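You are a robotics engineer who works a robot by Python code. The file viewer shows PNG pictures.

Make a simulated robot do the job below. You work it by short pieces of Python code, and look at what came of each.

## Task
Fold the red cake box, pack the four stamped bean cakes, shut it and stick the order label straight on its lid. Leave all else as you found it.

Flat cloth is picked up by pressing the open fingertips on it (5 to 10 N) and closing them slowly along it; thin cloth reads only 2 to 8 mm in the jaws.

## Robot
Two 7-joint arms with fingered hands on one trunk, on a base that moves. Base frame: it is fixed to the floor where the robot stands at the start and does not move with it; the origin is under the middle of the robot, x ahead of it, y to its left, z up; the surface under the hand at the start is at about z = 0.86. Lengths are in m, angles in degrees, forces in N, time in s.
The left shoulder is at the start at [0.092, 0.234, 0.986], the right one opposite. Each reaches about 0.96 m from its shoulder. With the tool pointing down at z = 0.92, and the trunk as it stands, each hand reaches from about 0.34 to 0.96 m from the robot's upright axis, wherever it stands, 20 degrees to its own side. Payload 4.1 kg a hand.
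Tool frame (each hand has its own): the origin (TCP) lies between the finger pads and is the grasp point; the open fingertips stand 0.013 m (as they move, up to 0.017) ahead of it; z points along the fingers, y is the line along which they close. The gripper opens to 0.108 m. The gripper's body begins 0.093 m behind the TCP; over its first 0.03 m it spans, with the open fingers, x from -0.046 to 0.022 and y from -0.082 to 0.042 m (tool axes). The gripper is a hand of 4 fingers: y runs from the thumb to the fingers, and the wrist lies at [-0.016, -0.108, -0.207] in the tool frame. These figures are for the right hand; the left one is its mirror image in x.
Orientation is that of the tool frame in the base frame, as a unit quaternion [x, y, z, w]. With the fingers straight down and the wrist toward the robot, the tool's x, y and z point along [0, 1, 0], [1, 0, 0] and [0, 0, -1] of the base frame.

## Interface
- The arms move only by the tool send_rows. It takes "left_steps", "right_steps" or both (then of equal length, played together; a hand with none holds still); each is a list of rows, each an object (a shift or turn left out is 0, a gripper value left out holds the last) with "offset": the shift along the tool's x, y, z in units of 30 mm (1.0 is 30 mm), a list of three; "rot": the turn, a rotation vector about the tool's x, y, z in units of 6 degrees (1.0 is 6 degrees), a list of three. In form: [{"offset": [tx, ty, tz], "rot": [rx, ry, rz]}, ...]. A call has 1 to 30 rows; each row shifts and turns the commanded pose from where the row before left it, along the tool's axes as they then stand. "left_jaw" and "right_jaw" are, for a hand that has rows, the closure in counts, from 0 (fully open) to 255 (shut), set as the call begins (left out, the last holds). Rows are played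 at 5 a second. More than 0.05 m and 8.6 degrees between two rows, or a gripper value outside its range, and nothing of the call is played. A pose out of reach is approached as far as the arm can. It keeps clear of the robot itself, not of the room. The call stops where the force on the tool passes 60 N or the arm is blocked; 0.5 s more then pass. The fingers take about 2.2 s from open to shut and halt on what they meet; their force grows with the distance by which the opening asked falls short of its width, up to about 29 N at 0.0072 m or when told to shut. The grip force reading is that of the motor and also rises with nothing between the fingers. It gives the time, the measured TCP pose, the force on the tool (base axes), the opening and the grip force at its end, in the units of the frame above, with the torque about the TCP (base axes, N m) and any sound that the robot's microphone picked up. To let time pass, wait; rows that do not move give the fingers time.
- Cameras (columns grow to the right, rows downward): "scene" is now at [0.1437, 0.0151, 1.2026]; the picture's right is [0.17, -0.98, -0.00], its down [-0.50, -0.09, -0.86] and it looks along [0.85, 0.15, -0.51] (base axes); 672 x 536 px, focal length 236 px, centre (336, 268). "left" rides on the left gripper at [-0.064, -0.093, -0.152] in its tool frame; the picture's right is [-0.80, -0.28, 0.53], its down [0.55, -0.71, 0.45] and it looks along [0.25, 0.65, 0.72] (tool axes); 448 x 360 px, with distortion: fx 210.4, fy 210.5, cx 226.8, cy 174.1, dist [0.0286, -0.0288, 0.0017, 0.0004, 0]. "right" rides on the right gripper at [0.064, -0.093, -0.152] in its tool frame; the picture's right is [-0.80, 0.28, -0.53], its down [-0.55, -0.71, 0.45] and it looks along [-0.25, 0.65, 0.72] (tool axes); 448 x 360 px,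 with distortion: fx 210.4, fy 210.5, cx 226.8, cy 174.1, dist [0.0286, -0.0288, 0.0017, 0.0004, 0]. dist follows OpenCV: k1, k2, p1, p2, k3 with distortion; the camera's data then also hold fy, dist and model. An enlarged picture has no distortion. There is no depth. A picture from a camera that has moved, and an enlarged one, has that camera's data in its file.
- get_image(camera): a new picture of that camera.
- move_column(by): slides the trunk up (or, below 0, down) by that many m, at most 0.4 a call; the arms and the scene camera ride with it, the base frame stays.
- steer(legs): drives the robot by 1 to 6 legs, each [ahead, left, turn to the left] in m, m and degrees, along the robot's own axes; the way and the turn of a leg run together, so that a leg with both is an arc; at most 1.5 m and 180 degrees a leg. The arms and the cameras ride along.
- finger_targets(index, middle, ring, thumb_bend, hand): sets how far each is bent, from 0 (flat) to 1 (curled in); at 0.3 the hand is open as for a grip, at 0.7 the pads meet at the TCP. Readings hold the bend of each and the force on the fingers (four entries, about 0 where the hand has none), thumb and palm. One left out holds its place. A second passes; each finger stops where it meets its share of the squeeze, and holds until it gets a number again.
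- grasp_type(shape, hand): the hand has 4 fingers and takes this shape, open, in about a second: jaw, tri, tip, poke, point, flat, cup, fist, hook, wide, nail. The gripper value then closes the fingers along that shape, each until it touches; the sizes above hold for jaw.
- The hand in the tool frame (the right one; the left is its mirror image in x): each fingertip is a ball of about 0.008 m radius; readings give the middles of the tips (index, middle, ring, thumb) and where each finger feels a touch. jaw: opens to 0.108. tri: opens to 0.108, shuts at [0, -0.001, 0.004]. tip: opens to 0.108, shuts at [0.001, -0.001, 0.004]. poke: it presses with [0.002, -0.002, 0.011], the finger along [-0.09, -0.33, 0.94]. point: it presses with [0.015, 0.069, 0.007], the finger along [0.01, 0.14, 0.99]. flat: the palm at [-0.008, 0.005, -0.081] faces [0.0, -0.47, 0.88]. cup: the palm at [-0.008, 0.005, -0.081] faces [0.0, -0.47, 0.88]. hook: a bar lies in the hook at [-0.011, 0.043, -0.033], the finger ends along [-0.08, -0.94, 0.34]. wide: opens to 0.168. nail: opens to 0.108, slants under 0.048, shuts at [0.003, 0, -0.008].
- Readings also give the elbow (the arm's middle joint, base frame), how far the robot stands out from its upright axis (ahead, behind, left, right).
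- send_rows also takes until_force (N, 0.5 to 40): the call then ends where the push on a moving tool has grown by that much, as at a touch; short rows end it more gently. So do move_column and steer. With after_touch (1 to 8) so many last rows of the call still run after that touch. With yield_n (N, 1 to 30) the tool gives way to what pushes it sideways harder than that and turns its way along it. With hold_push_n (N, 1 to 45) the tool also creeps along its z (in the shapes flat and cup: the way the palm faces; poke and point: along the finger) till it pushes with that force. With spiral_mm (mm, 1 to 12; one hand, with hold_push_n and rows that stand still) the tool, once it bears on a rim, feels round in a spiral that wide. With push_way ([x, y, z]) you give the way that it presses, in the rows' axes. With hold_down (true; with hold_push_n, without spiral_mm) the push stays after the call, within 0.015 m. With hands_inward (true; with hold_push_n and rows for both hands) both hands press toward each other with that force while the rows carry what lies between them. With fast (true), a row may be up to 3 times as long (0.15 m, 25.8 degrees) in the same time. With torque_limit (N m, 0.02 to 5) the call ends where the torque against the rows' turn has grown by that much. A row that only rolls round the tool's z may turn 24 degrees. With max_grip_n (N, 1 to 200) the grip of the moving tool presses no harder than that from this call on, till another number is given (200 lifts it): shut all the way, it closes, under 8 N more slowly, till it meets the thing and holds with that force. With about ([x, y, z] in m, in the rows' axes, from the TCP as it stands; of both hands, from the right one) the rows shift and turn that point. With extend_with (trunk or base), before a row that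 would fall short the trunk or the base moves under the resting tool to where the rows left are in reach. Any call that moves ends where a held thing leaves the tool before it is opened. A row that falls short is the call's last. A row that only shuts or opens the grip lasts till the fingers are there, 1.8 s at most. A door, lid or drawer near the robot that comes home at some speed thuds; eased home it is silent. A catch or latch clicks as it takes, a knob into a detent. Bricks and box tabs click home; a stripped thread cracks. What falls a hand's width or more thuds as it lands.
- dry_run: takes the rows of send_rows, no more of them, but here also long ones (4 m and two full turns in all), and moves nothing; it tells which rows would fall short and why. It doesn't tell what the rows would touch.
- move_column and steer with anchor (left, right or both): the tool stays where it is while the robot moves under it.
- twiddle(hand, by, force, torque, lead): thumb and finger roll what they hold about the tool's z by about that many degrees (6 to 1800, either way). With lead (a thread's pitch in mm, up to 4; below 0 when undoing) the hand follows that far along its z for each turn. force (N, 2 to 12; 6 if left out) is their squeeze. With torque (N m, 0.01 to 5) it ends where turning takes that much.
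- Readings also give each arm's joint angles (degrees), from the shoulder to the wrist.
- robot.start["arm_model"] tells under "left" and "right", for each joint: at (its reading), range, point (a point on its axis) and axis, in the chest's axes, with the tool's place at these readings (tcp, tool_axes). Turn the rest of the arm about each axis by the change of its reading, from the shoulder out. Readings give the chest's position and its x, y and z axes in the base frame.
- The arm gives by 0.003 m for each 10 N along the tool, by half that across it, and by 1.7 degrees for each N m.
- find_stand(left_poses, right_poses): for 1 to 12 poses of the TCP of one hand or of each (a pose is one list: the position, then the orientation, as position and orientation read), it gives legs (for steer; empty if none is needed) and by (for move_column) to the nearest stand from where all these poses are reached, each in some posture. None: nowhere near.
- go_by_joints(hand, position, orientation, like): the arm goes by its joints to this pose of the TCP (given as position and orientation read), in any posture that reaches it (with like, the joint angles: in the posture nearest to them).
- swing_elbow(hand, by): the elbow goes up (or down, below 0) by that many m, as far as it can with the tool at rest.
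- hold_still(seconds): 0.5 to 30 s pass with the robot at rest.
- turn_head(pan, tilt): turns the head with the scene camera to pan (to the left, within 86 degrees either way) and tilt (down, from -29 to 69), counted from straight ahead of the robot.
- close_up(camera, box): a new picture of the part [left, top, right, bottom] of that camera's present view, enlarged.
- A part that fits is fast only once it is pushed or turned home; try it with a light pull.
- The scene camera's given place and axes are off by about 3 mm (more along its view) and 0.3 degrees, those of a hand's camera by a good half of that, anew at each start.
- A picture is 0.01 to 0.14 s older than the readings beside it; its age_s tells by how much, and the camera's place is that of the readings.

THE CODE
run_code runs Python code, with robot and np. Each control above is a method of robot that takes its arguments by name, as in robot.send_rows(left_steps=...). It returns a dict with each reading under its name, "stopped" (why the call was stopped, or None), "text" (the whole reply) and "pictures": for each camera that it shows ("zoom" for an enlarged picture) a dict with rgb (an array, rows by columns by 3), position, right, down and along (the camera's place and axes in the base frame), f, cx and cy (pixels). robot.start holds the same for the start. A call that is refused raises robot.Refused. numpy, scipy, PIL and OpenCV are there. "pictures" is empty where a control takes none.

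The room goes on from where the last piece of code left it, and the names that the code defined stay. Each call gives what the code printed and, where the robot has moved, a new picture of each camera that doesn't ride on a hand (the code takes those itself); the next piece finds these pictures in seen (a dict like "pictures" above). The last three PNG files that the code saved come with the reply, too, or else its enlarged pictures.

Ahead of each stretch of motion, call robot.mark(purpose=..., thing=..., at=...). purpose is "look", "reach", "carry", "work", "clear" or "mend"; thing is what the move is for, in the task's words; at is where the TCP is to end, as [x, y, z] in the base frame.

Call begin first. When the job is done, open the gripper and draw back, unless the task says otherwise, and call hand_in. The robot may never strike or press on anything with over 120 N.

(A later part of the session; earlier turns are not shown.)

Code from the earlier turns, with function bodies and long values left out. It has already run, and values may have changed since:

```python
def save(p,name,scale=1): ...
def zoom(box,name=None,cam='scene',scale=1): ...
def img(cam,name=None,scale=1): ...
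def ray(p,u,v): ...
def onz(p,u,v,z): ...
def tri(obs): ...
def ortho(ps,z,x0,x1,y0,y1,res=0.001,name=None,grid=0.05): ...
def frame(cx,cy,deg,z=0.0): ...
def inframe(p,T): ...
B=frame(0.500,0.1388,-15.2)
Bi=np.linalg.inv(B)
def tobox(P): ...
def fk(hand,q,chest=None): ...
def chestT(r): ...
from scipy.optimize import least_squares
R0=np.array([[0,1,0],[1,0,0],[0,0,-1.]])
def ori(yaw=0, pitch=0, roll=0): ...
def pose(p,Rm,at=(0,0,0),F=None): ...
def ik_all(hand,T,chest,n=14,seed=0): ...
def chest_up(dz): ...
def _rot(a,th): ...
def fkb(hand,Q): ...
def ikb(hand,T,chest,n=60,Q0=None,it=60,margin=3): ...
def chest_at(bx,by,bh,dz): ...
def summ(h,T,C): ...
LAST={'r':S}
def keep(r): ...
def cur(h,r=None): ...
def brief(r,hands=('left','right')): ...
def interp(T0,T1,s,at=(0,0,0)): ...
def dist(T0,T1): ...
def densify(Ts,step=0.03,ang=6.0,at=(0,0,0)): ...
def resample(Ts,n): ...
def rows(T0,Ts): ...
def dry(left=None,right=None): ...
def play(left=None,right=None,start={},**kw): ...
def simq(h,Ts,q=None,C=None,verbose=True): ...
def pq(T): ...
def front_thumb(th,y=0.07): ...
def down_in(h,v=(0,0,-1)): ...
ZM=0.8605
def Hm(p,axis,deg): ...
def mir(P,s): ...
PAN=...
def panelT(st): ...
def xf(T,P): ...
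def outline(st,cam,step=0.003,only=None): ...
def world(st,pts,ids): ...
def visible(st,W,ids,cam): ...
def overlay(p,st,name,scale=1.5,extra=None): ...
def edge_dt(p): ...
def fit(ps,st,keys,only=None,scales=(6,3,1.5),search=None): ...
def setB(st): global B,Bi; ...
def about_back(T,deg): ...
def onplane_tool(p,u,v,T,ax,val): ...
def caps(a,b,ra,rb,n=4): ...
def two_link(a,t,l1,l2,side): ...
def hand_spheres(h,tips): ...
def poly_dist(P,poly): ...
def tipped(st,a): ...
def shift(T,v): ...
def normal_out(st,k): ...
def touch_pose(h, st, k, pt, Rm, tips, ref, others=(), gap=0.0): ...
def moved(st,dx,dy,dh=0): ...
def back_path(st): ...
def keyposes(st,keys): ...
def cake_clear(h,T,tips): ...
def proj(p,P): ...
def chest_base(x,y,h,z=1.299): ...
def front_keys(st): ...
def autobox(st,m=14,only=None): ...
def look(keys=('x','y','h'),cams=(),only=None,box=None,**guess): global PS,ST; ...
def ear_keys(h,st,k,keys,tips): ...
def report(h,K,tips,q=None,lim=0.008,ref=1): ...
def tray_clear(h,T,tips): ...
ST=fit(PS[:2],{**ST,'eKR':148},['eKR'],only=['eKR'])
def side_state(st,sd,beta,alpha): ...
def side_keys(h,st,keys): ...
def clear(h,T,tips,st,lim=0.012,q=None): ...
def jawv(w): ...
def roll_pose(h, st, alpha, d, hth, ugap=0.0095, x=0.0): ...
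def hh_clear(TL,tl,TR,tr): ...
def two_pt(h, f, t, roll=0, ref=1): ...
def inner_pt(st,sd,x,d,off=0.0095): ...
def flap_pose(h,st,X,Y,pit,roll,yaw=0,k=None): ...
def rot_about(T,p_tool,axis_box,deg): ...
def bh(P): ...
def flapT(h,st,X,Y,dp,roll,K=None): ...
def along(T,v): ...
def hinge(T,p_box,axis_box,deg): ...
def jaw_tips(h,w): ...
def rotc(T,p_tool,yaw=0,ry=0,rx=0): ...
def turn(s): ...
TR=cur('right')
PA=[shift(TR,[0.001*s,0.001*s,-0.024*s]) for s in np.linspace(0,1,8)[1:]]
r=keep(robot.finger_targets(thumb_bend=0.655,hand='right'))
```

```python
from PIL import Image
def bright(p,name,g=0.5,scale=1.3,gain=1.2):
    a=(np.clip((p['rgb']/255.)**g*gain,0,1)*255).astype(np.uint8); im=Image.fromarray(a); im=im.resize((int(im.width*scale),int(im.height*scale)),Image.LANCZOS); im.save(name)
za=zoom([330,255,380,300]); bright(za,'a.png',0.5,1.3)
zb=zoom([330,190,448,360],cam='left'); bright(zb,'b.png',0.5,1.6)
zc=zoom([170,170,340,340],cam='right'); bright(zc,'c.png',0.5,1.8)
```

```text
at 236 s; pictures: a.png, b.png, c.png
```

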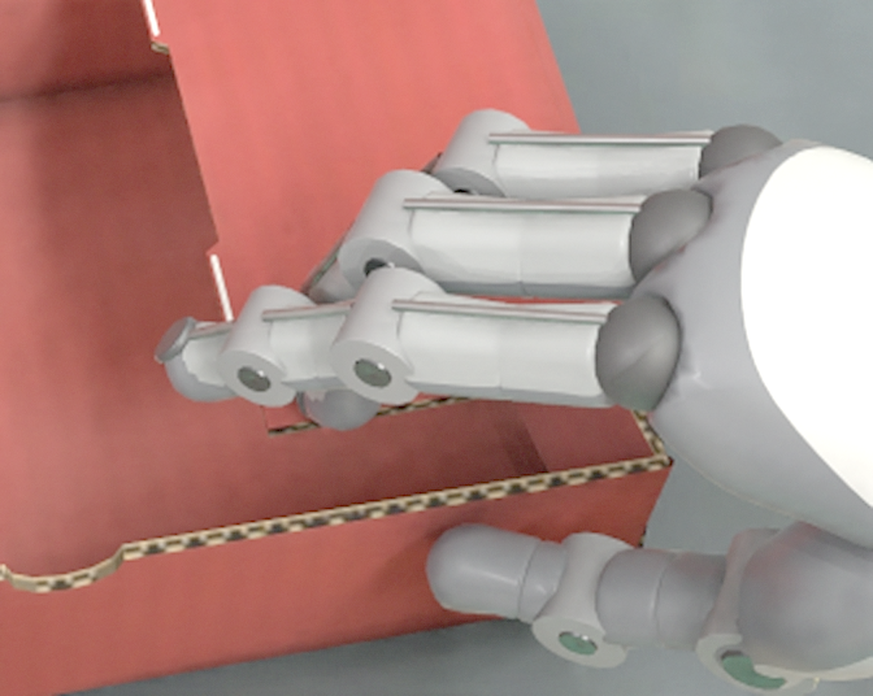

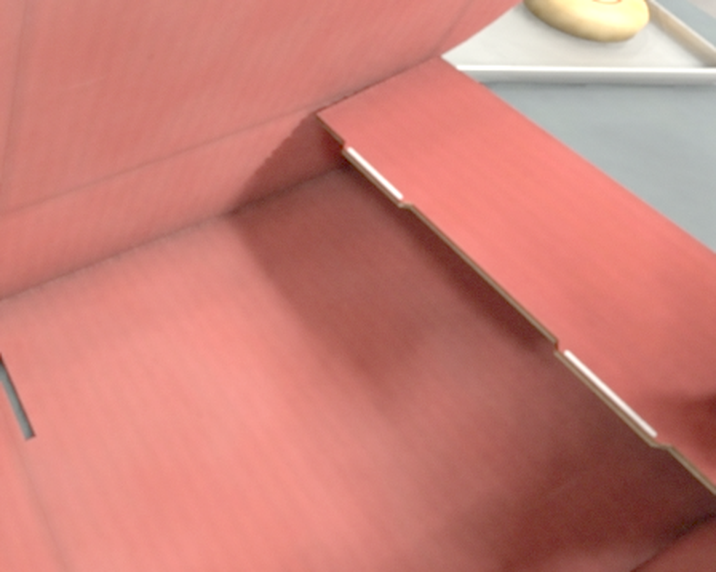

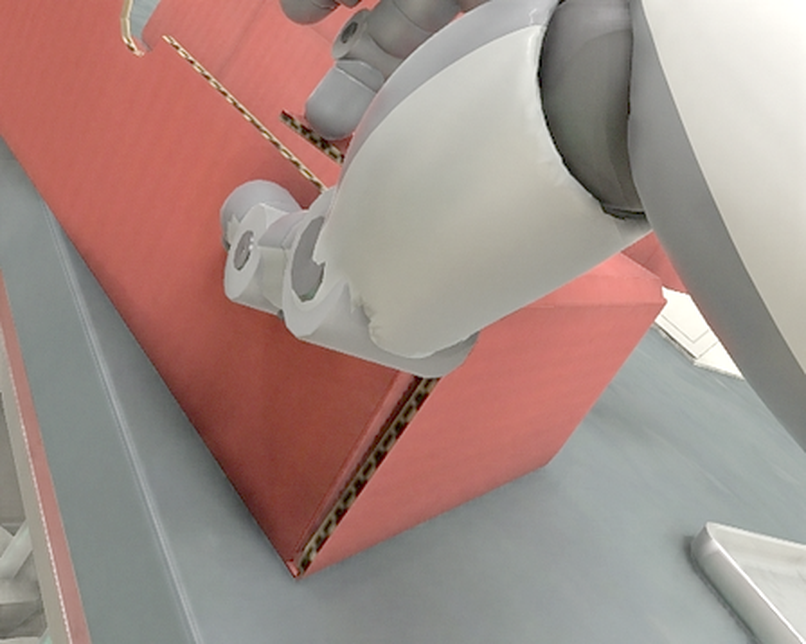

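```python
TR=cur('right')
r=play(right=[TR]*10,hold_push_n=11,push_way=down_in('right',(0.0,0.05,-1)),hold_down=True); brief(r); print(r['right_bend'])
look(keys=('x','y','h','K','lid','oR','iR','F'),cams=('left','right'),sR=52,iR=52)
print(bh(xf(cur('right'),np.array(r['right_fingertips']))))
```

```text
t 238.6 stopped: None
left tcp(box) [0.0749 0.1362 1.0233] F(box) [0.2 1.3 0.3] w 0.0 ff [4.5, 3.7, 0.7, 0.0, 8.3, 0.0] q [ 12.  16.  -4. 126.  24. -77.  42.] elb [-0.31  0.36  0.95]
   tips(box) [[0.0787, 0.1277, 1.0254], [0.08, 0.1418, 1.0155], [0.0801, 0.1588, 1.0076], [0.0642, 0.1344, 1.019]]
right tcp(box) [-0.0943 -0.0687  0.9196] F(box) [-1.5 -2.3  9.6] w 0.0577 ff [0.1, 6.9, 1.7, 0.0, 0.0, 0.1] q [ 22.  47. -61. 105. -24.  11.  67.] elb [-0.48 -0.45  1.05]
   tips(box) [[-0.0729, -0.0289, 0.9553], [-0.0691, -0.0535, 0.9376], [-0.0572, -0.0667, 0.9393], [-0.1003, -0.0755, 0.9065]]
   > left_mean force: [0.68, 1.01, -0.61]
   > left_touch: [[-0.009, -0.0006, 0.0029], [0.0089, -0.0037, 0.0039], [0.0273, -0.0061, 0.0008], [0.0002, -0.0051, 0.0028]]
   > right_mean force: [-0.64, -1.69, 7.15]
   > right_touch: [-, [-0.0142, 0.0309, 0.0121], [-0.029, 0.0282, 0.0065], -]
   > right joints allow a turn about the tool's z of: [140.0, -260.0]
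[0.33, 0.52, 0.52, 0.66]
fit {'x': 0.4266, 'y': -0.0444, 'h': 2.2, 'K': 87.5, 'lid': 6.3, 'oR': 88.5, 'iR': 49.6, 'F': 79.5} inl 0.75
[[-0.0729 -0.0288  0.0948]
 [-0.0691 -0.0534  0.0771]
 [-0.0571 -0.0666  0.0788]
 [-0.1002 -0.0754  0.046 ]]
at 239 s; pictures: scene, a.png, b.png, c.png
```

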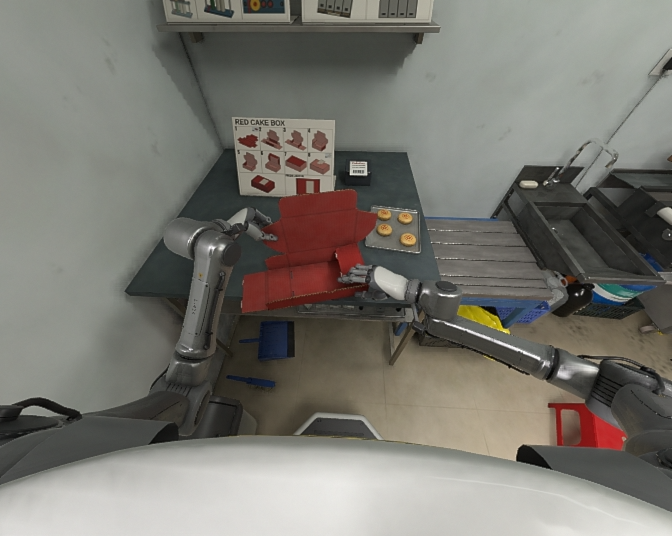

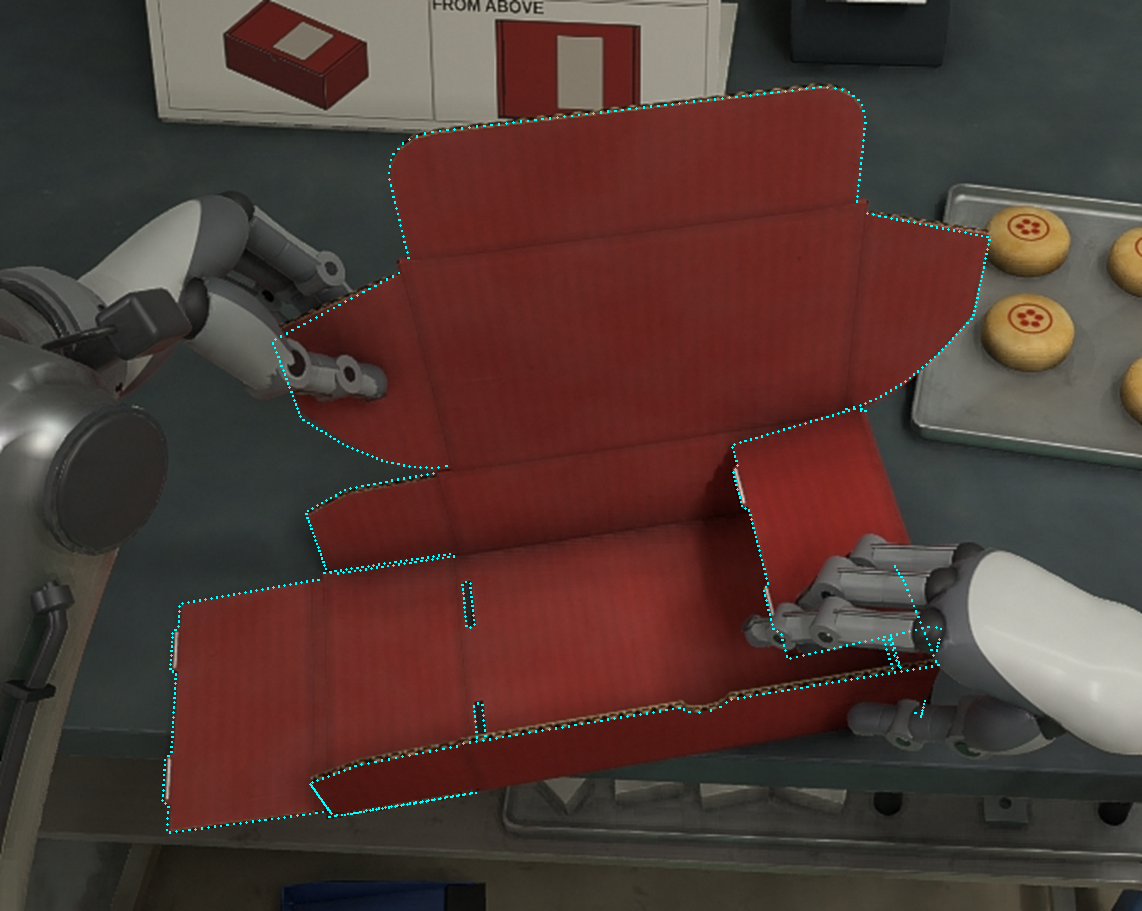

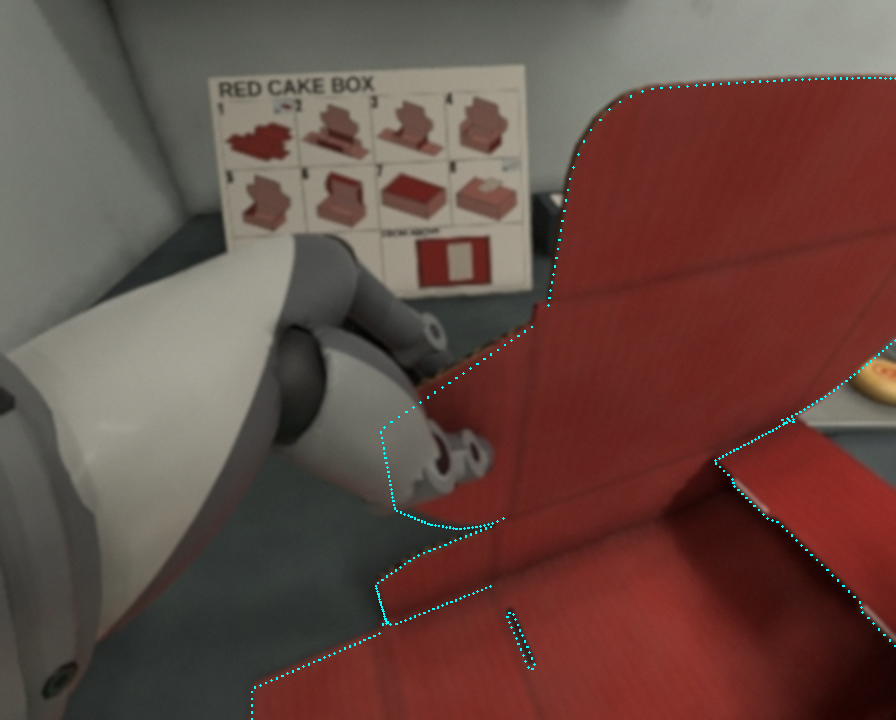

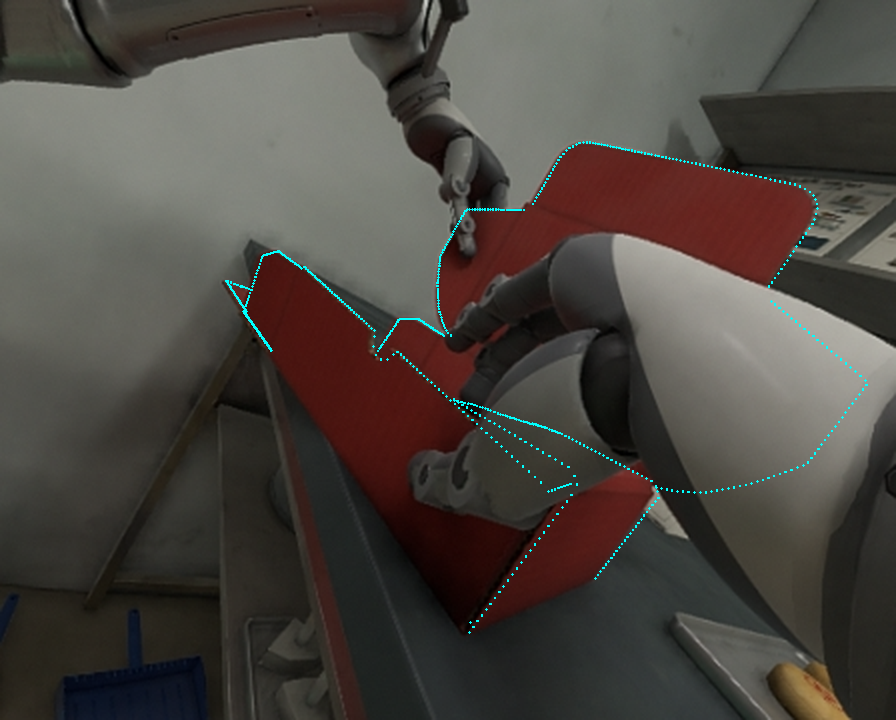

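```python
from PIL import ImageDraw
def draw(p,name,curves,g=0.55,scale=1.3):
    a=(np.clip((p['rgb']/255.)**g*1.15,0,1)*255).astype(np.uint8); im=Image.fromarray(a); im=im.resize((int(im.width*scale),int(im.height*scale)),Image.LANCZOS); d=ImageDraw.Draw(im)
    for W,c in curves:
        uv=proj(p,np.array(W))*scale; d.line([tuple(x) for x in uv],fill=c,width=1)
    im.save(name)
def poly(st,k,close=True):
    P_=np.array([list(v)+[0] for v in PAN[k][3]],float); P_=np.r_[P_,P_[:1]] if close else P_; return xf(panelT(st)[k],P_)
st={**ST,'F':81.5}
cur_=[(poly({**st,'eFR':e},'eFR'),c) for e,c in((90,'cyan'),(100,'yellow'),(110,'lime'))]+[(poly(st,'F'),'white'),(poly(st,'oR'),'blue')]
draw(za,'a.png',cur_)
zd=zoom([335,262,385,307]); bright(zd,'b.png',0.5,1.3)
zc=zoom([200,180,350,330],cam='right'); draw(zc,'c.png',cur_+[(poly(st,'iR'),'black')],scale=1.8)
```

```text
at 239 s; pictures: a.png, b.png, c.png
```

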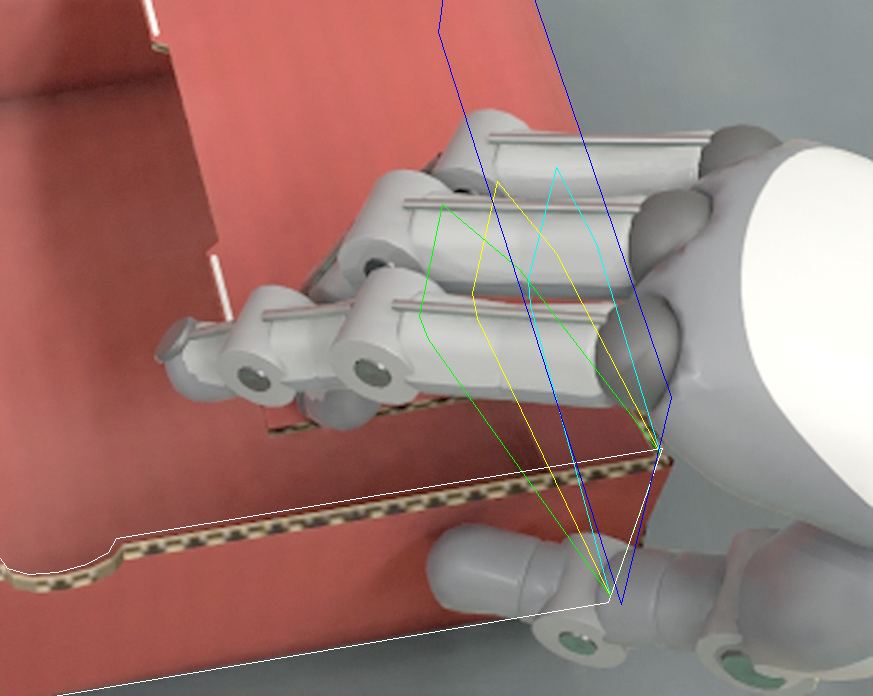

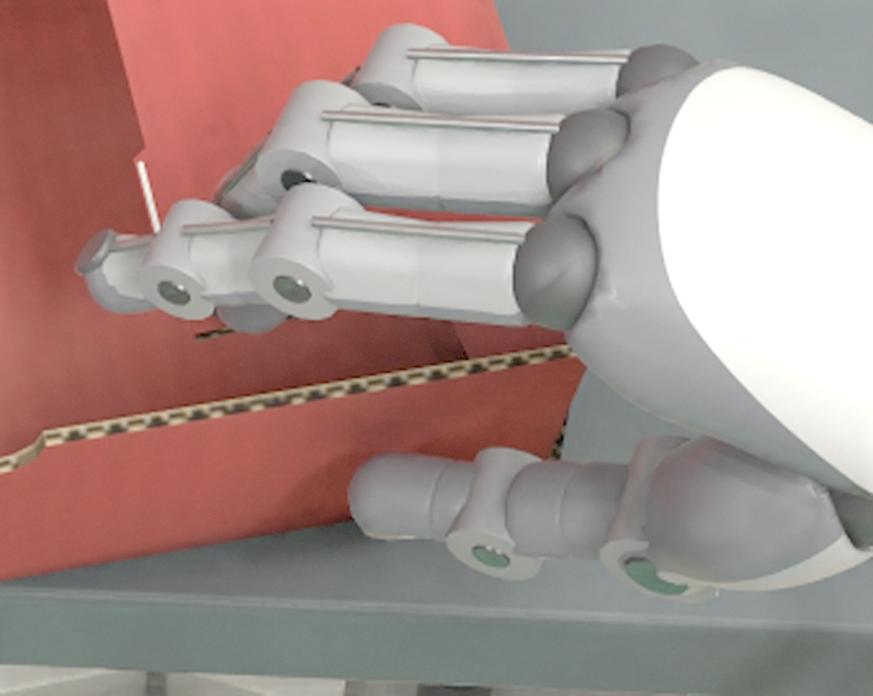

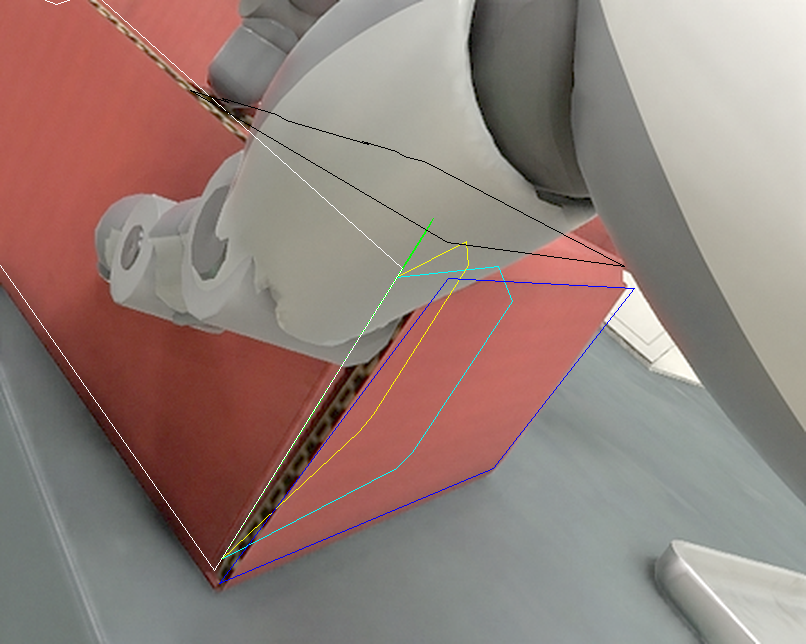

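```python
TL=cur('left'); print('torque before',B[:3,:3].T@np.array(LAST['r']['left_wrist_torque']))
robot.mark(purpose='work',thing='back wall of the red cake box (hold the box down by it)',at=TL[:3,3].tolist())
PL=[TL,TL]+[shift(rot_about(TL,[0,0,0.003],[1,0,0],8*s),[0,0,-0.0025*s]) for s in(0.33,0.67,1)]+[None]*0
PL+= [PL[-1]]*2
r=play(left=PL,left_jaw=255,max_grip_n=200); brief(r)
print('torque',B[:3,:3].T@np.array(r['left_wrist_torque']),r['left_gripper_force'])
look(keys=('x','y','h','K','lid','oR','iR','F','dL'),cams=('left','right'))
```

```text
torque before [-0.01    0.0004 -0.03  ]
t 240.5 stopped: None
left tcp(box) [0.0745 0.1375 1.0232] F(box) [0.8 0.6 2.4] w 0.0 ff [18.4, 8.1, 2.6, 0.0, 28.2, 0.1] q [ 15.  17.  -7. 126.  19. -82.  42.] elb [-0.29  0.37  0.96]
   tips(box) [[0.0786, 0.1278, 1.0257], [0.0783, 0.1465, 1.0151], [0.0797, 0.162, 1.0107], [0.0654, 0.1363, 1.0204]]
right tcp(box) [-0.093  -0.0696  0.9182] F(box) [-1.7 -1.9 10.1] w 0.0577 ff [0.1, 6.6, 3.0, 0.0, 0.1, 0.0] q [ 22.  47. -61. 105. -24.  12.  67.] elb [-0.48 -0.45  1.05]
   tips(box) [[-0.0719, -0.0297, 0.9539], [-0.0677, -0.0544, 0.9373], [-0.0561, -0.0675, 0.9381], [-0.099, -0.0764, 0.9051]]
   > left_mean force: [0.45, 0.25, 3.8]
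   > left_touch: [[-0.0101, -0.0001, 0.0027], [0.0109, -0.003, 0.0026], [0.0265, -0.0053, -0.0008], [-0.0003, -0.004, 0.003]]
   > right_mean force: [-0.32, -1.69, 10.18]
   > right_touch: [-, [-0.014, 0.0308, 0.0122], [-0.0291, 0.03, 0.0057], -]
   > left joints allow a turn about the tool's z of: [240.0, -50.0]
torque [-0.1999  0.0076  0.02  ] 29.7
fit {'x': 0.4264, 'y': -0.0444, 'h': 2.3, 'K': 87.8, 'lid': 6.5, 'oR': 88.2, 'iR': 50.5, 'F': 79.8, 'dL': 2.6} inl 0.77
at 241 s; pictures: scene, a.png, b.png, c.png
```

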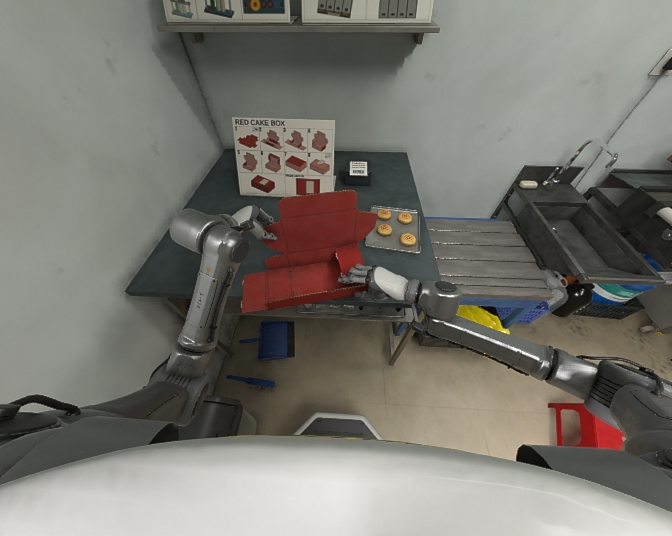

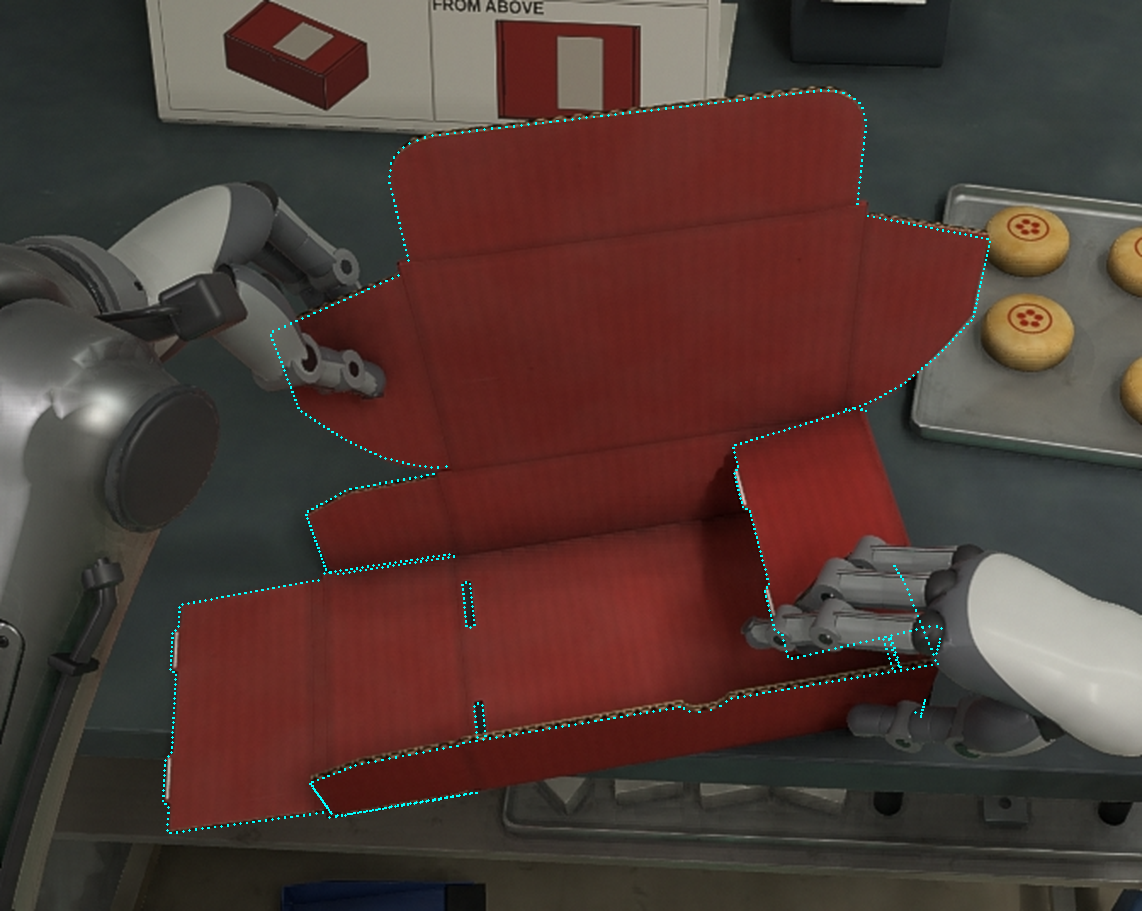

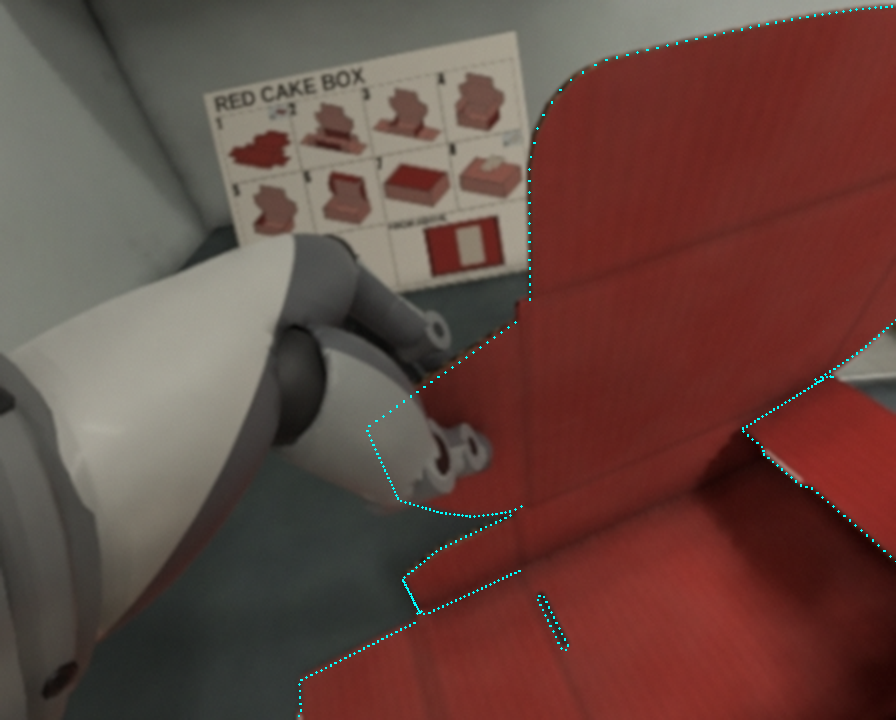

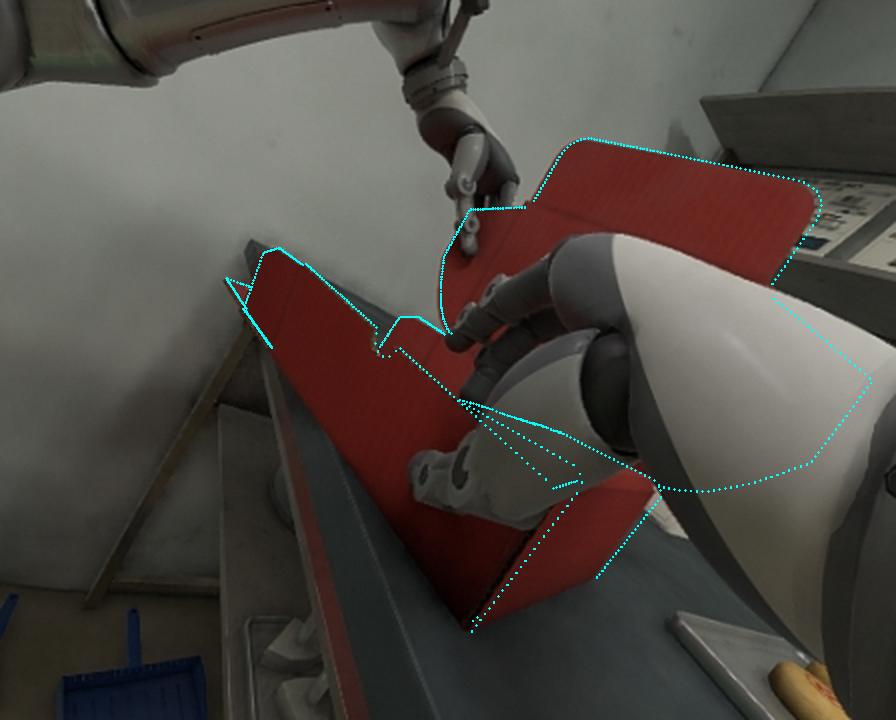

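```python
TR=cur('right'); tr=np.array(LAST['r']['right_fingertips']); print(tr.tolist()); print(bh(xf(TR,tr)))
def ypr(T):
    Rb=Bi[:3,:3]@T[:3,:3]@R0.T
    s=least_squares(lambda x:(ori(*x)@R0.T-Rb).ravel(),[np.degrees(np.arctan2(Rb[1,0],Rb[0,0])),20,0]).x; return s.round(1)
print('ypr',ypr(TR))
tw=tr.copy(); tw[1]=[-0.01,0.058,0.0045]
ring=bh(xf(TR,tr[2]))+[0,0,0.003]
for y_,p_,ro in((-10,14,0),(-15,14,-6),(-15,14,6),(-20,14,-6)):
    T=pose(ring+[0,0,ZM],ori(y_,p_,ro),at=tw[2]); print(y_,p_,ro,bh(xf(T,tw)).tolist())
```

```text
[[0.0084, 0.0568, 0.0042], [-0.0104, 0.0334, 0.0039], [-0.0275, 0.0318, 0.0002], [0.0001, -0.0155, 0.0036]]
[[-0.0717 -0.0296  0.0934]
 [-0.0676 -0.0543  0.0768]
 [-0.0559 -0.0675  0.0776]
 [-0.0989 -0.0763  0.0446]]
ypr [53.7 42.6  3. ]
-10 14 0 [[-0.0248, -0.0365, 0.0828], [-0.0268, -0.0549, 0.0828], [-0.0559, -0.0675, 0.0806], [-0.0955, -0.0325, 0.0659]]
-15 14 -6 [[-0.0222, -0.0393, 0.079], [-0.0258, -0.0573, 0.0809], [-0.0559, -0.0675, 0.0806], [-0.0927, -0.0308, 0.0631]]
-15 14 6 [[-0.0224, -0.0398, 0.0865], [-0.0259, -0.0578, 0.0846], [-0.0559, -0.0675, 0.0806], [-0.0919, -0.0278, 0.0688]]
-20 14 -6 [[-0.0199, -0.0424, 0.079], [-0.025, -0.06, 0.0809], [-0.0559, -0.0675, 0.0806], [-0.0894, -0.0277, 0.0631]]
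at 241 s; pictures: none, as the robot has not moved
```

```python
y0,p0,r0=ypr(TR); ring0=bh(xf(TR,tr[2]))
def W2(s):
    sp=min(1,s*1.5); return pose(ring0+[0,0,ZM+0.002*min(1,4*s)],ori(y0+(-19-y0)*s,p0+(14-p0)*sp,r0+(-5-r0)*s),at=tw[2])
PW=[W2(s) for s in np.linspace(0,1,15)[1:]]
PD=[shift(PW[-1],[0.0005*s,-0.005*s*s,-0.026*s]) for s in np.linspace(0,1,6)[1:]]
out=simq('right',PW+PD); TLc=cur('left'); tl=np.array(LAST['r']['left_fingertips'])
for i,(T,(q,e)) in enumerate(zip(PW+PD,out)):
    a=98 if i<14 else 98+(i-13)*6.5
    print(bh(xf(T,tw[[1,3]])).tolist(),hh_clear(TLc,tl,T,tw)[0],clear('right',T,tw,{**side_state(ST,'R',89,a),'F':81 if i<12 else 89},0.004,q=q))
dry(right=PW+PD)
```

```text
[ 23.  48. -63. 108. -25.   2.  69.] [-0.48 -0.45  1.06]
    [ 30.  48. -75. 120. -23. -32.  74.] [-0.44 -0.46  1.08]
    [ 36.  41. -79. 126. -14. -63.  73.] [-0.39 -0.42  1.06]
    [ 38.  30. -78. 125.  -8. -88.  76.] [-0.35 -0.37  1.04]
    [  38.   21.  -77.  119.  -11. -104.   82.] [-0.34 -0.31  1.02]
    [  37.   18.  -77.  115.  -12. -107.   84.] [-0.34 -0.29  1.01]
    [  37.   19.  -77.  113.  -13. -105.   85.] [-0.34 -0.29  1.01]
    [  37.   19.  -77.  113.  -13. -105.   85.] [-0.34 -0.29  1.01]
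[[-0.0534, -0.0391, 0.0923], [-0.1003, -0.074, 0.0466]] 0.205 [(-4, 'iR', 'ring tip'), (4, 'iR', 'ring')]
[[-0.0504, -0.0389, 0.0914], [-0.1017, -0.0714, 0.0488]] 0.202 [(-3, 'iR', 'ring tip')]
[[-0.0475, -0.039, 0.0905], [-0.1029, -0.0685, 0.0511]] 0.2 [(-3, 'iR', 'ring tip')]
[[-0.0445, -0.0394, 0.0893], [-0.1039, -0.0653, 0.0531]] 0.197 [(-3, 'iR', 'ring tip')]
[[-0.0417, -0.0403, 0.0878], [-0.1046, -0.0619, 0.055]] 0.196 [(-3, 'iR', 'ring tip')]
[[-0.0389, -0.0415, 0.0863], [-0.105, -0.0582, 0.0569]] 0.194 [(-3, 'iR', 'ring tip')]
[[-0.0363, -0.043, 0.0847], [-0.105, -0.0543, 0.0589]] 0.193 [(-3, 'iR', 'ring tip')]
[[-0.034, -0.0448, 0.0832], [-0.1045, -0.0503, 0.0609]] 0.189 [(-3, 'iR', 'ring tip'), (4, 'iR', 'middle tip')]
[[-0.0318, -0.0468, 0.0816], [-0.1036, -0.0461, 0.063]] 0.186 [(-3, 'iR', 'ring tip'), (2, 'iR', 'middle tip')]
[[-0.03, -0.0491, 0.0809], [-0.1018, -0.042, 0.0636]] 0.184 [(-3, 'iR', 'ring tip'), (1, 'iR', 'middle tip')]
[[-0.0284, -0.0515, 0.0808], [-0.0993, -0.0381, 0.0633]] 0.182 [(-3, 'iR', 'ring tip'), (1, 'iR', 'middle tip'), (3, 'F', 'thumb tip'), (3, 'iR', 'index tip')]
[[-0.0271, -0.0541, 0.0806], [-0.0965, -0.0345, 0.063]] 0.17 [(-3, 'iR', 'ring tip'), (0, 'F', 'thumb tip'), (0, 'iR', 'middle tip'), (2, 'iR', 'index tip')]
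[[-0.026, -0.0567, 0.0804], [-0.0934, -0.0311, 0.0628]] 0.155 [(-3, 'iR', 'ring tip'), (0, 'iR', 'middle tip'), (1, 'iR', 'index tip')]
[[-0.0251, -0.0595, 0.0802], [-0.09, -0.028, 0.0625]] 0.141 [(-3, 'iR', 'ring tip'), (-1, 'iR', 'middle tip'), (0, 'iR', 'index tip'), (2, 'F', 'thumb tip')]
[[-0.025, -0.0597, 0.075], [-0.0899, -0.0282, 0.0573]] 0.144 [(-2, 'iR', 'ring tip'), (0, 'iR', 'middle tip'), (2, 'F', 'thumb tip'), (3, 'iR', 'index tip')]
[[-0.0249, -0.0603, 0.0698], [-0.0898, -0.0288, 0.0521]] 0.147 [(-2, 'iR', 'ring tip'), (1, 'iR', 'middle tip'), (2, 'F', 'thumb tip')]
[[-0.0248, -0.0613, 0.0646], [-0.0897, -0.0298, 0.0469]] 0.151 [(-2, 'iR', 'ring tip'), (2, 'F', 'thumb tip'), (2, 'iR', 'middle tip')]
[[-0.0247, -0.0627, 0.0594], [-0.0896, -0.0312, 0.0417]] 0.155 [(-2, 'iR', 'ring tip'), (2, 'F', 'thumb tip'), (3, 'iR', 'middle tip')]
[[-0.0246, -0.0645, 0.0542], [-0.0895, -0.033, 0.0365]] 0.159 [(-1, 'iR', 'ring tip'), (2, 'F', 'thumb tip')]
every row is in reach
right fingertips at the last pose, as now bent (base frame): [[0.408, -0.092, 0.908], [0.381, -0.103, 0.904], [0.374, -0.119, 0.909], [0.338, -0.081, 0.892]]
at 241 s; pictures: scene
```

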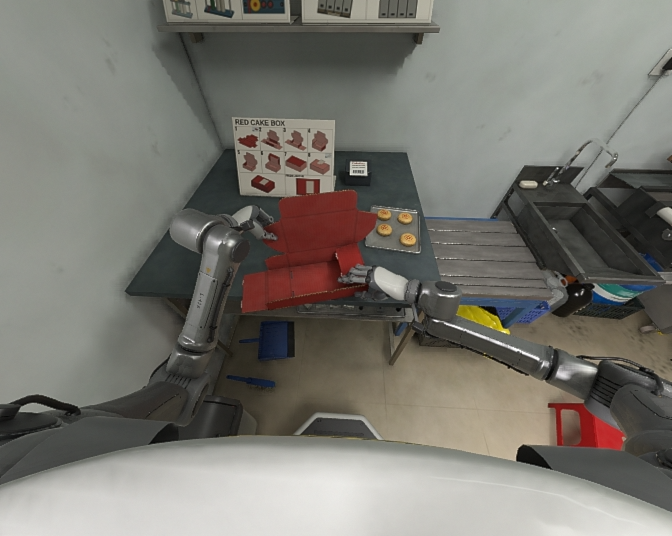

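```python
robot.mark(purpose='work',thing='front wall and right inner wall of the red cake box',at=PD[-1][:3,3].tolist())
r=keep(robot.finger_targets(middle=0.33,hand='right')); brief(r,('right',)); print(r['right_bend'])
TR=cur('right'); tw=np.array(r['right_fingertips']); y0,p0,r0=ypr(TR); ring0=bh(xf(TR,tw[2])); print(ring0)
PW=[W2(s) for s in np.linspace(0,1,15)[1:]]
print(bh(xf(PW[-1],tw)))
if r['right_finger forces'][2]>1:
    r=play(right=PW); brief(r); print(r['right_bend'])
look(keys=('x','y','h','K','lid','oR','iR','F'),cams=('left','right'),F=86)
print(bh(xf(cur('right'),np.array(r['right_fingertips']))))
```

```text
t 242.1 stopped: None
right tcp(box) [-0.0925 -0.0698  0.9173] F(box) [-0.9 -0.6  5.4] w 0.0577 ff [0.1, 0.0, 5.8, 0.0, 0.1, 0.1] q [ 22.  47. -61. 105. -24.  11.  67.] elb [-0.48 -0.45  1.05]
   tips(box) [[-0.0712, -0.0298, 0.9527], [-0.0563, -0.041, 0.9523], [-0.0547, -0.0657, 0.9385], [-0.0985, -0.0767, 0.9043]]
   > left_mean force: [0.23, 0.33, 3.65]
   > left_touch: [[-0.0092, 0.0001, 0.0039], [0.0134, -0.0026, 0.003], [0.0258, -0.0057, -0.001], [-0.0002, -0.0036, 0.0023]]
   > right_mean force: [-1.43, -1.39, 6.8]
   > right_touch: [-, -, [-0.0298, 0.0331, 0.0069], -]
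[0.33, 0.34, 0.51, 0.4]
[-0.0547 -0.0657  0.078 ]
[[-0.0217 -0.0397  0.0787]
 [-0.0277 -0.0572  0.0809]
 [-0.0547 -0.0657  0.08  ]
 [-0.0913 -0.026   0.0626]]
t 245.4 stopped: None
left tcp(box) [0.0753 0.1374 1.0232] F(box) [ 1.1 -0.9  5.2] w 0.0 ff [16.8, 7.7, 3.4, 0.1, 27.8, 0.0] q [ 15.  17.  -8. 127.  19. -82.  42.] elb [-0.29  0.36  0.96]
   tips(box) [[0.0783, 0.1288, 1.0252], [0.0793, 0.1464, 1.015], [0.079, 0.1615, 1.0112], [0.0657, 0.136, 1.0198]]
right tcp(box) [-0.0797 -0.0282  0.927 ] F(box) [0.5 0.3 2.3] w 0.06 ff [0.1, 0.1, 2.4, 0.1, 0.7, 0.1] q [  37.   17.  -76.  116.  -12. -109.   83.] elb [-0.33 -0.28  1.01]
   tips(box) [[-0.0235, -0.0376, 0.9353], [-0.0294, -0.0551, 0.9377], [-0.0573, -0.0634, 0.9371], [-0.095, -0.0232, 0.9197]]
   > left_touch: [[-0.0088, 0.0003, 0.0026], [0.0122, -0.0027, 0.0028], [0.0261, -0.0055, -0.0003], [0.0007, -0.0056, 0.0026]]
   > right_touch: [-, -, [-0.0312, 0.0321, 0.0092], [0.0018, -0.0099, 0.0036]]
   > right joints allow a turn about the tool's z of: [30.0, -320.0]
[0.33, 0.34, 0.51, 0.42]
fit {'x': 0.4275, 'y': -0.0445, 'h': 2.5, 'K': 88.8, 'lid': 4.7, 'oR': 84.1, 'iR': 58.7, 'F': 83.2} inl 0.75
[[-0.0248 -0.0373  0.0748]
 [-0.0307 -0.0548  0.0772]
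 [-0.0587 -0.0629  0.0766]
 [-0.0963 -0.0226  0.0592]]
at 246 s; pictures: scene, a.png, b.png, c.png
```

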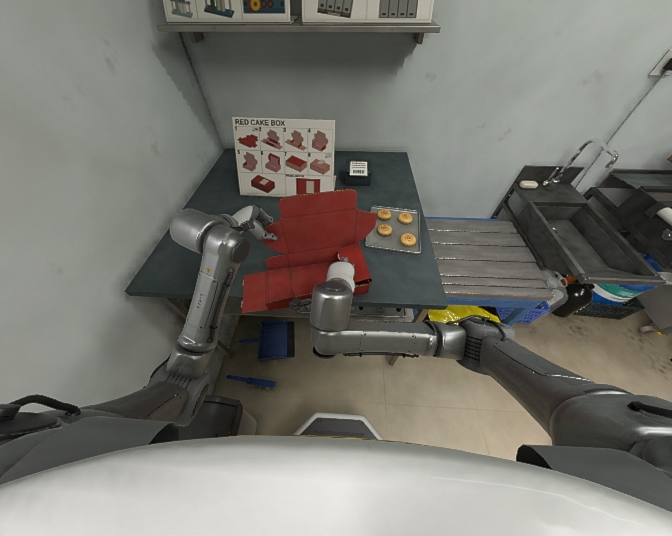

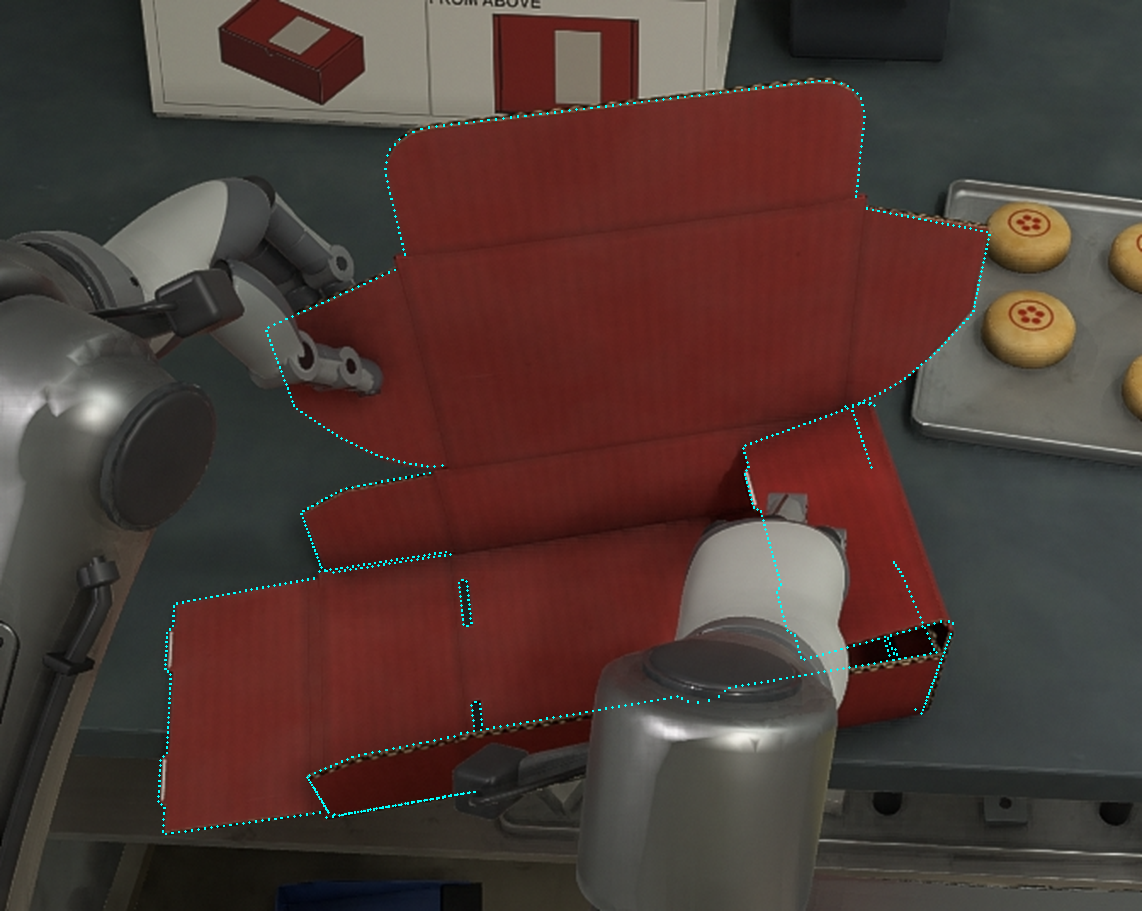

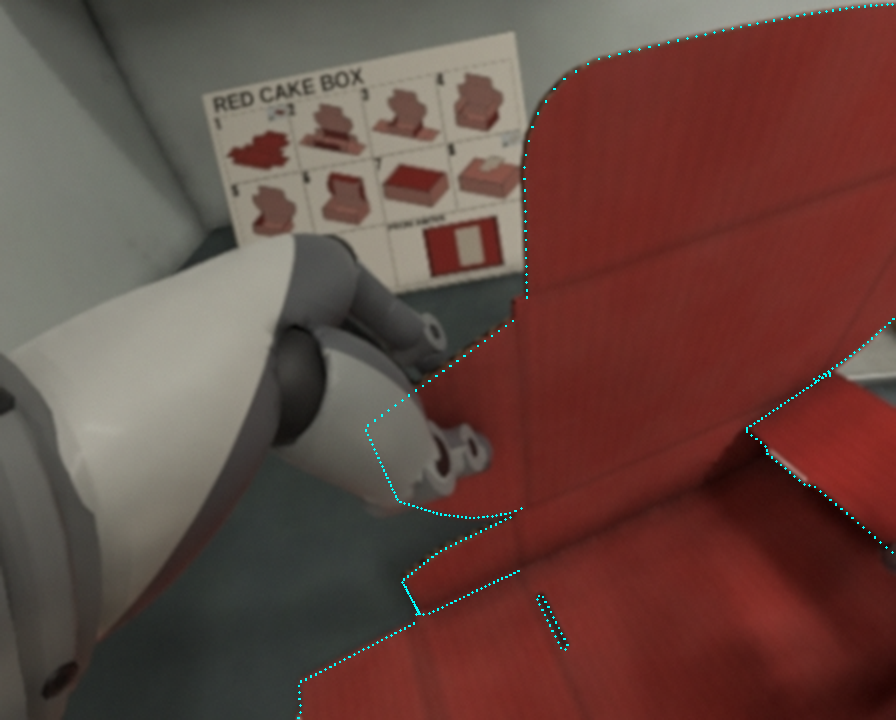

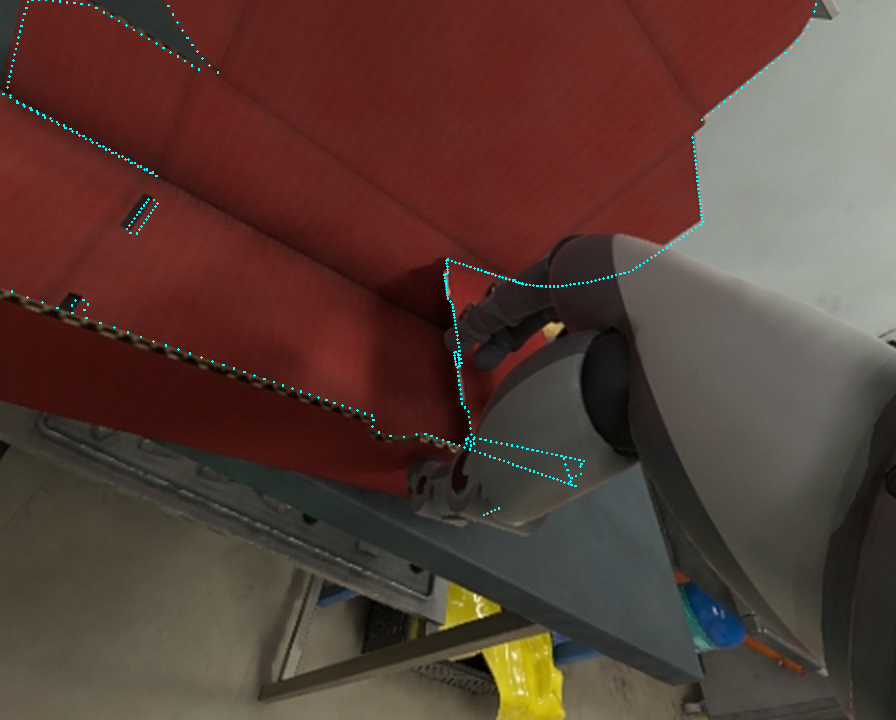

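```python
TR=cur('right'); tw=np.array(LAST['r']['right_fingertips']); print(ypr(TR))
def W3(a,b):
    T=rot_about(TR,tw[2],[0,0,1],-6*a); T=rot_about(T,tw[2],[0,1,0],-7*a); T=rot_about(T,tw[2],[1,0,0],22*b)
    return shift(T,[0.001*a,0.002*a-0.005*b*b,-0.032*b])
PD=[W3(a,b) for a,b in((0.35,0.02),(0.7,0.05),(1,0.1),(1,0.22),(1,0.35),(1,0.48),(1,0.61),(1,0.74),(1,0.87),(1,1))]
out=simq('right',PD)
for T,(q,e),a in zip(PD,out,(104,104,106,110,114,118,122,126,130,134)):
    print(bh(xf(T,tw)).tolist(),clear('right',T,tw,{**side_state(ST,'R',88,a),'F':89},0.004,q=q))
```

```text
[-19.1  13.4  -5.5]
    [  37.   16.  -77.  114.  -15. -109.   85.] [-0.34 -0.28  1.01]
    [  36.   16.  -77.  113.  -17. -109.   88.] [-0.34 -0.27  1.  ]
    [  36.   15.  -78.  112.  -19. -108.   90.] [-0.34 -0.27  1.  ]
    [  35.   16.  -77.  113.  -19. -106.   91.] [-0.35 -0.27  1.  ]
    [  34.   17.  -76.  114.  -18. -104.   93.] [-0.36 -0.28  1.  ]
    [  33.   18.  -75.  115.  -18. -102.   94.] [-0.36 -0.28  0.99]
    [  32.   18.  -74.  115.  -17. -100.   95.] [-0.37 -0.29  0.99]
    [ 30.  19. -73. 116. -16. -98.  96.] [-0.38 -0.3   0.99]
    [ 29.  20. -71. 117. -16. -95.  98.] [-0.39 -0.3   0.99]
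    [ 28.  21. -70. 117. -15. -92.  99.] [-0.39 -0.31  0.99]
    [ 28.  21. -70. 117. -15. -92.  99.] [-0.39 -0.31  0.99]
[[-0.0235, -0.0379, 0.0758], [-0.0302, -0.0551, 0.0778], [-0.0583, -0.0623, 0.076], [-0.0936, -0.0204, 0.0574]] [(-1, 'iR', 'ring tip'), (3, 'iR', 'middle tip')]
[[-0.0223, -0.0385, 0.0767], [-0.0297, -0.0555, 0.0781], [-0.058, -0.0616, 0.075], [-0.0909, -0.0182, 0.0556]] [(-1, 'iR', 'ring tip'), (3, 'F', 'thumb tip'), (3, 'iR', 'middle tip')]
[[-0.0213, -0.0392, 0.0769], [-0.0293, -0.056, 0.0777], [-0.0577, -0.061, 0.0734], [-0.0885, -0.0162, 0.0538]] [(-1, 'iR', 'ring tip'), (1, 'F', 'thumb tip')]
[[-0.0213, -0.0396, 0.074], [-0.0293, -0.0564, 0.074], [-0.0577, -0.0612, 0.0696], [-0.0885, -0.0155, 0.0521]] [(-1, 'iR', 'ring tip'), (1, 'F', 'thumb tip')]
[[-0.0213, -0.0402, 0.0709], [-0.0293, -0.057, 0.0701], [-0.0577, -0.0616, 0.0654], [-0.0885, -0.0151, 0.0502]] [(-1, 'iR', 'ring tip'), (1, 'F', 'thumb tip')]
[[-0.0213, -0.041, 0.0678], [-0.0293, -0.0577, 0.0662], [-0.0577, -0.0621, 0.0612], [-0.0885, -0.0149, 0.0484]] [(-1, 'iR', 'ring tip'), (1, 'F', 'thumb tip')]
[[-0.0213, -0.0421, 0.0647], [-0.0293, -0.0587, 0.0622], [-0.0577, -0.0628, 0.0571], [-0.0885, -0.015, 0.0466]] [(-1, 'iR', 'ring tip'), (1, 'F', 'thumb tip')]
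[[-0.0213, -0.0434, 0.0616], [-0.0293, -0.0598, 0.0583], [-0.0577, -0.0637, 0.0529], [-0.0885, -0.0154, 0.0448]] [(-1, 'iR', 'ring tip'), (1, 'F', 'thumb tip')]
[[-0.0213, -0.0449, 0.0584], [-0.0293, -0.0612, 0.0543], [-0.0577, -0.0647, 0.0488], [-0.0885, -0.0161, 0.0431]] [(-1, 'iR', 'ring tip'), (1, 'F', 'thumb tip'), (3, 'iR', 'ring')]
[[-0.0213, -0.0466, 0.0552], [-0.0293, -0.0627, 0.0503], [-0.0577, -0.0659, 0.0446], [-0.0885, -0.0171, 0.0414]] [(-1, 'iR', 'ring tip'), (1, 'F', 'thumb tip'), (2, 'iR', 'ring')]
at 246 s; pictures: none, as the robot has not moved
```

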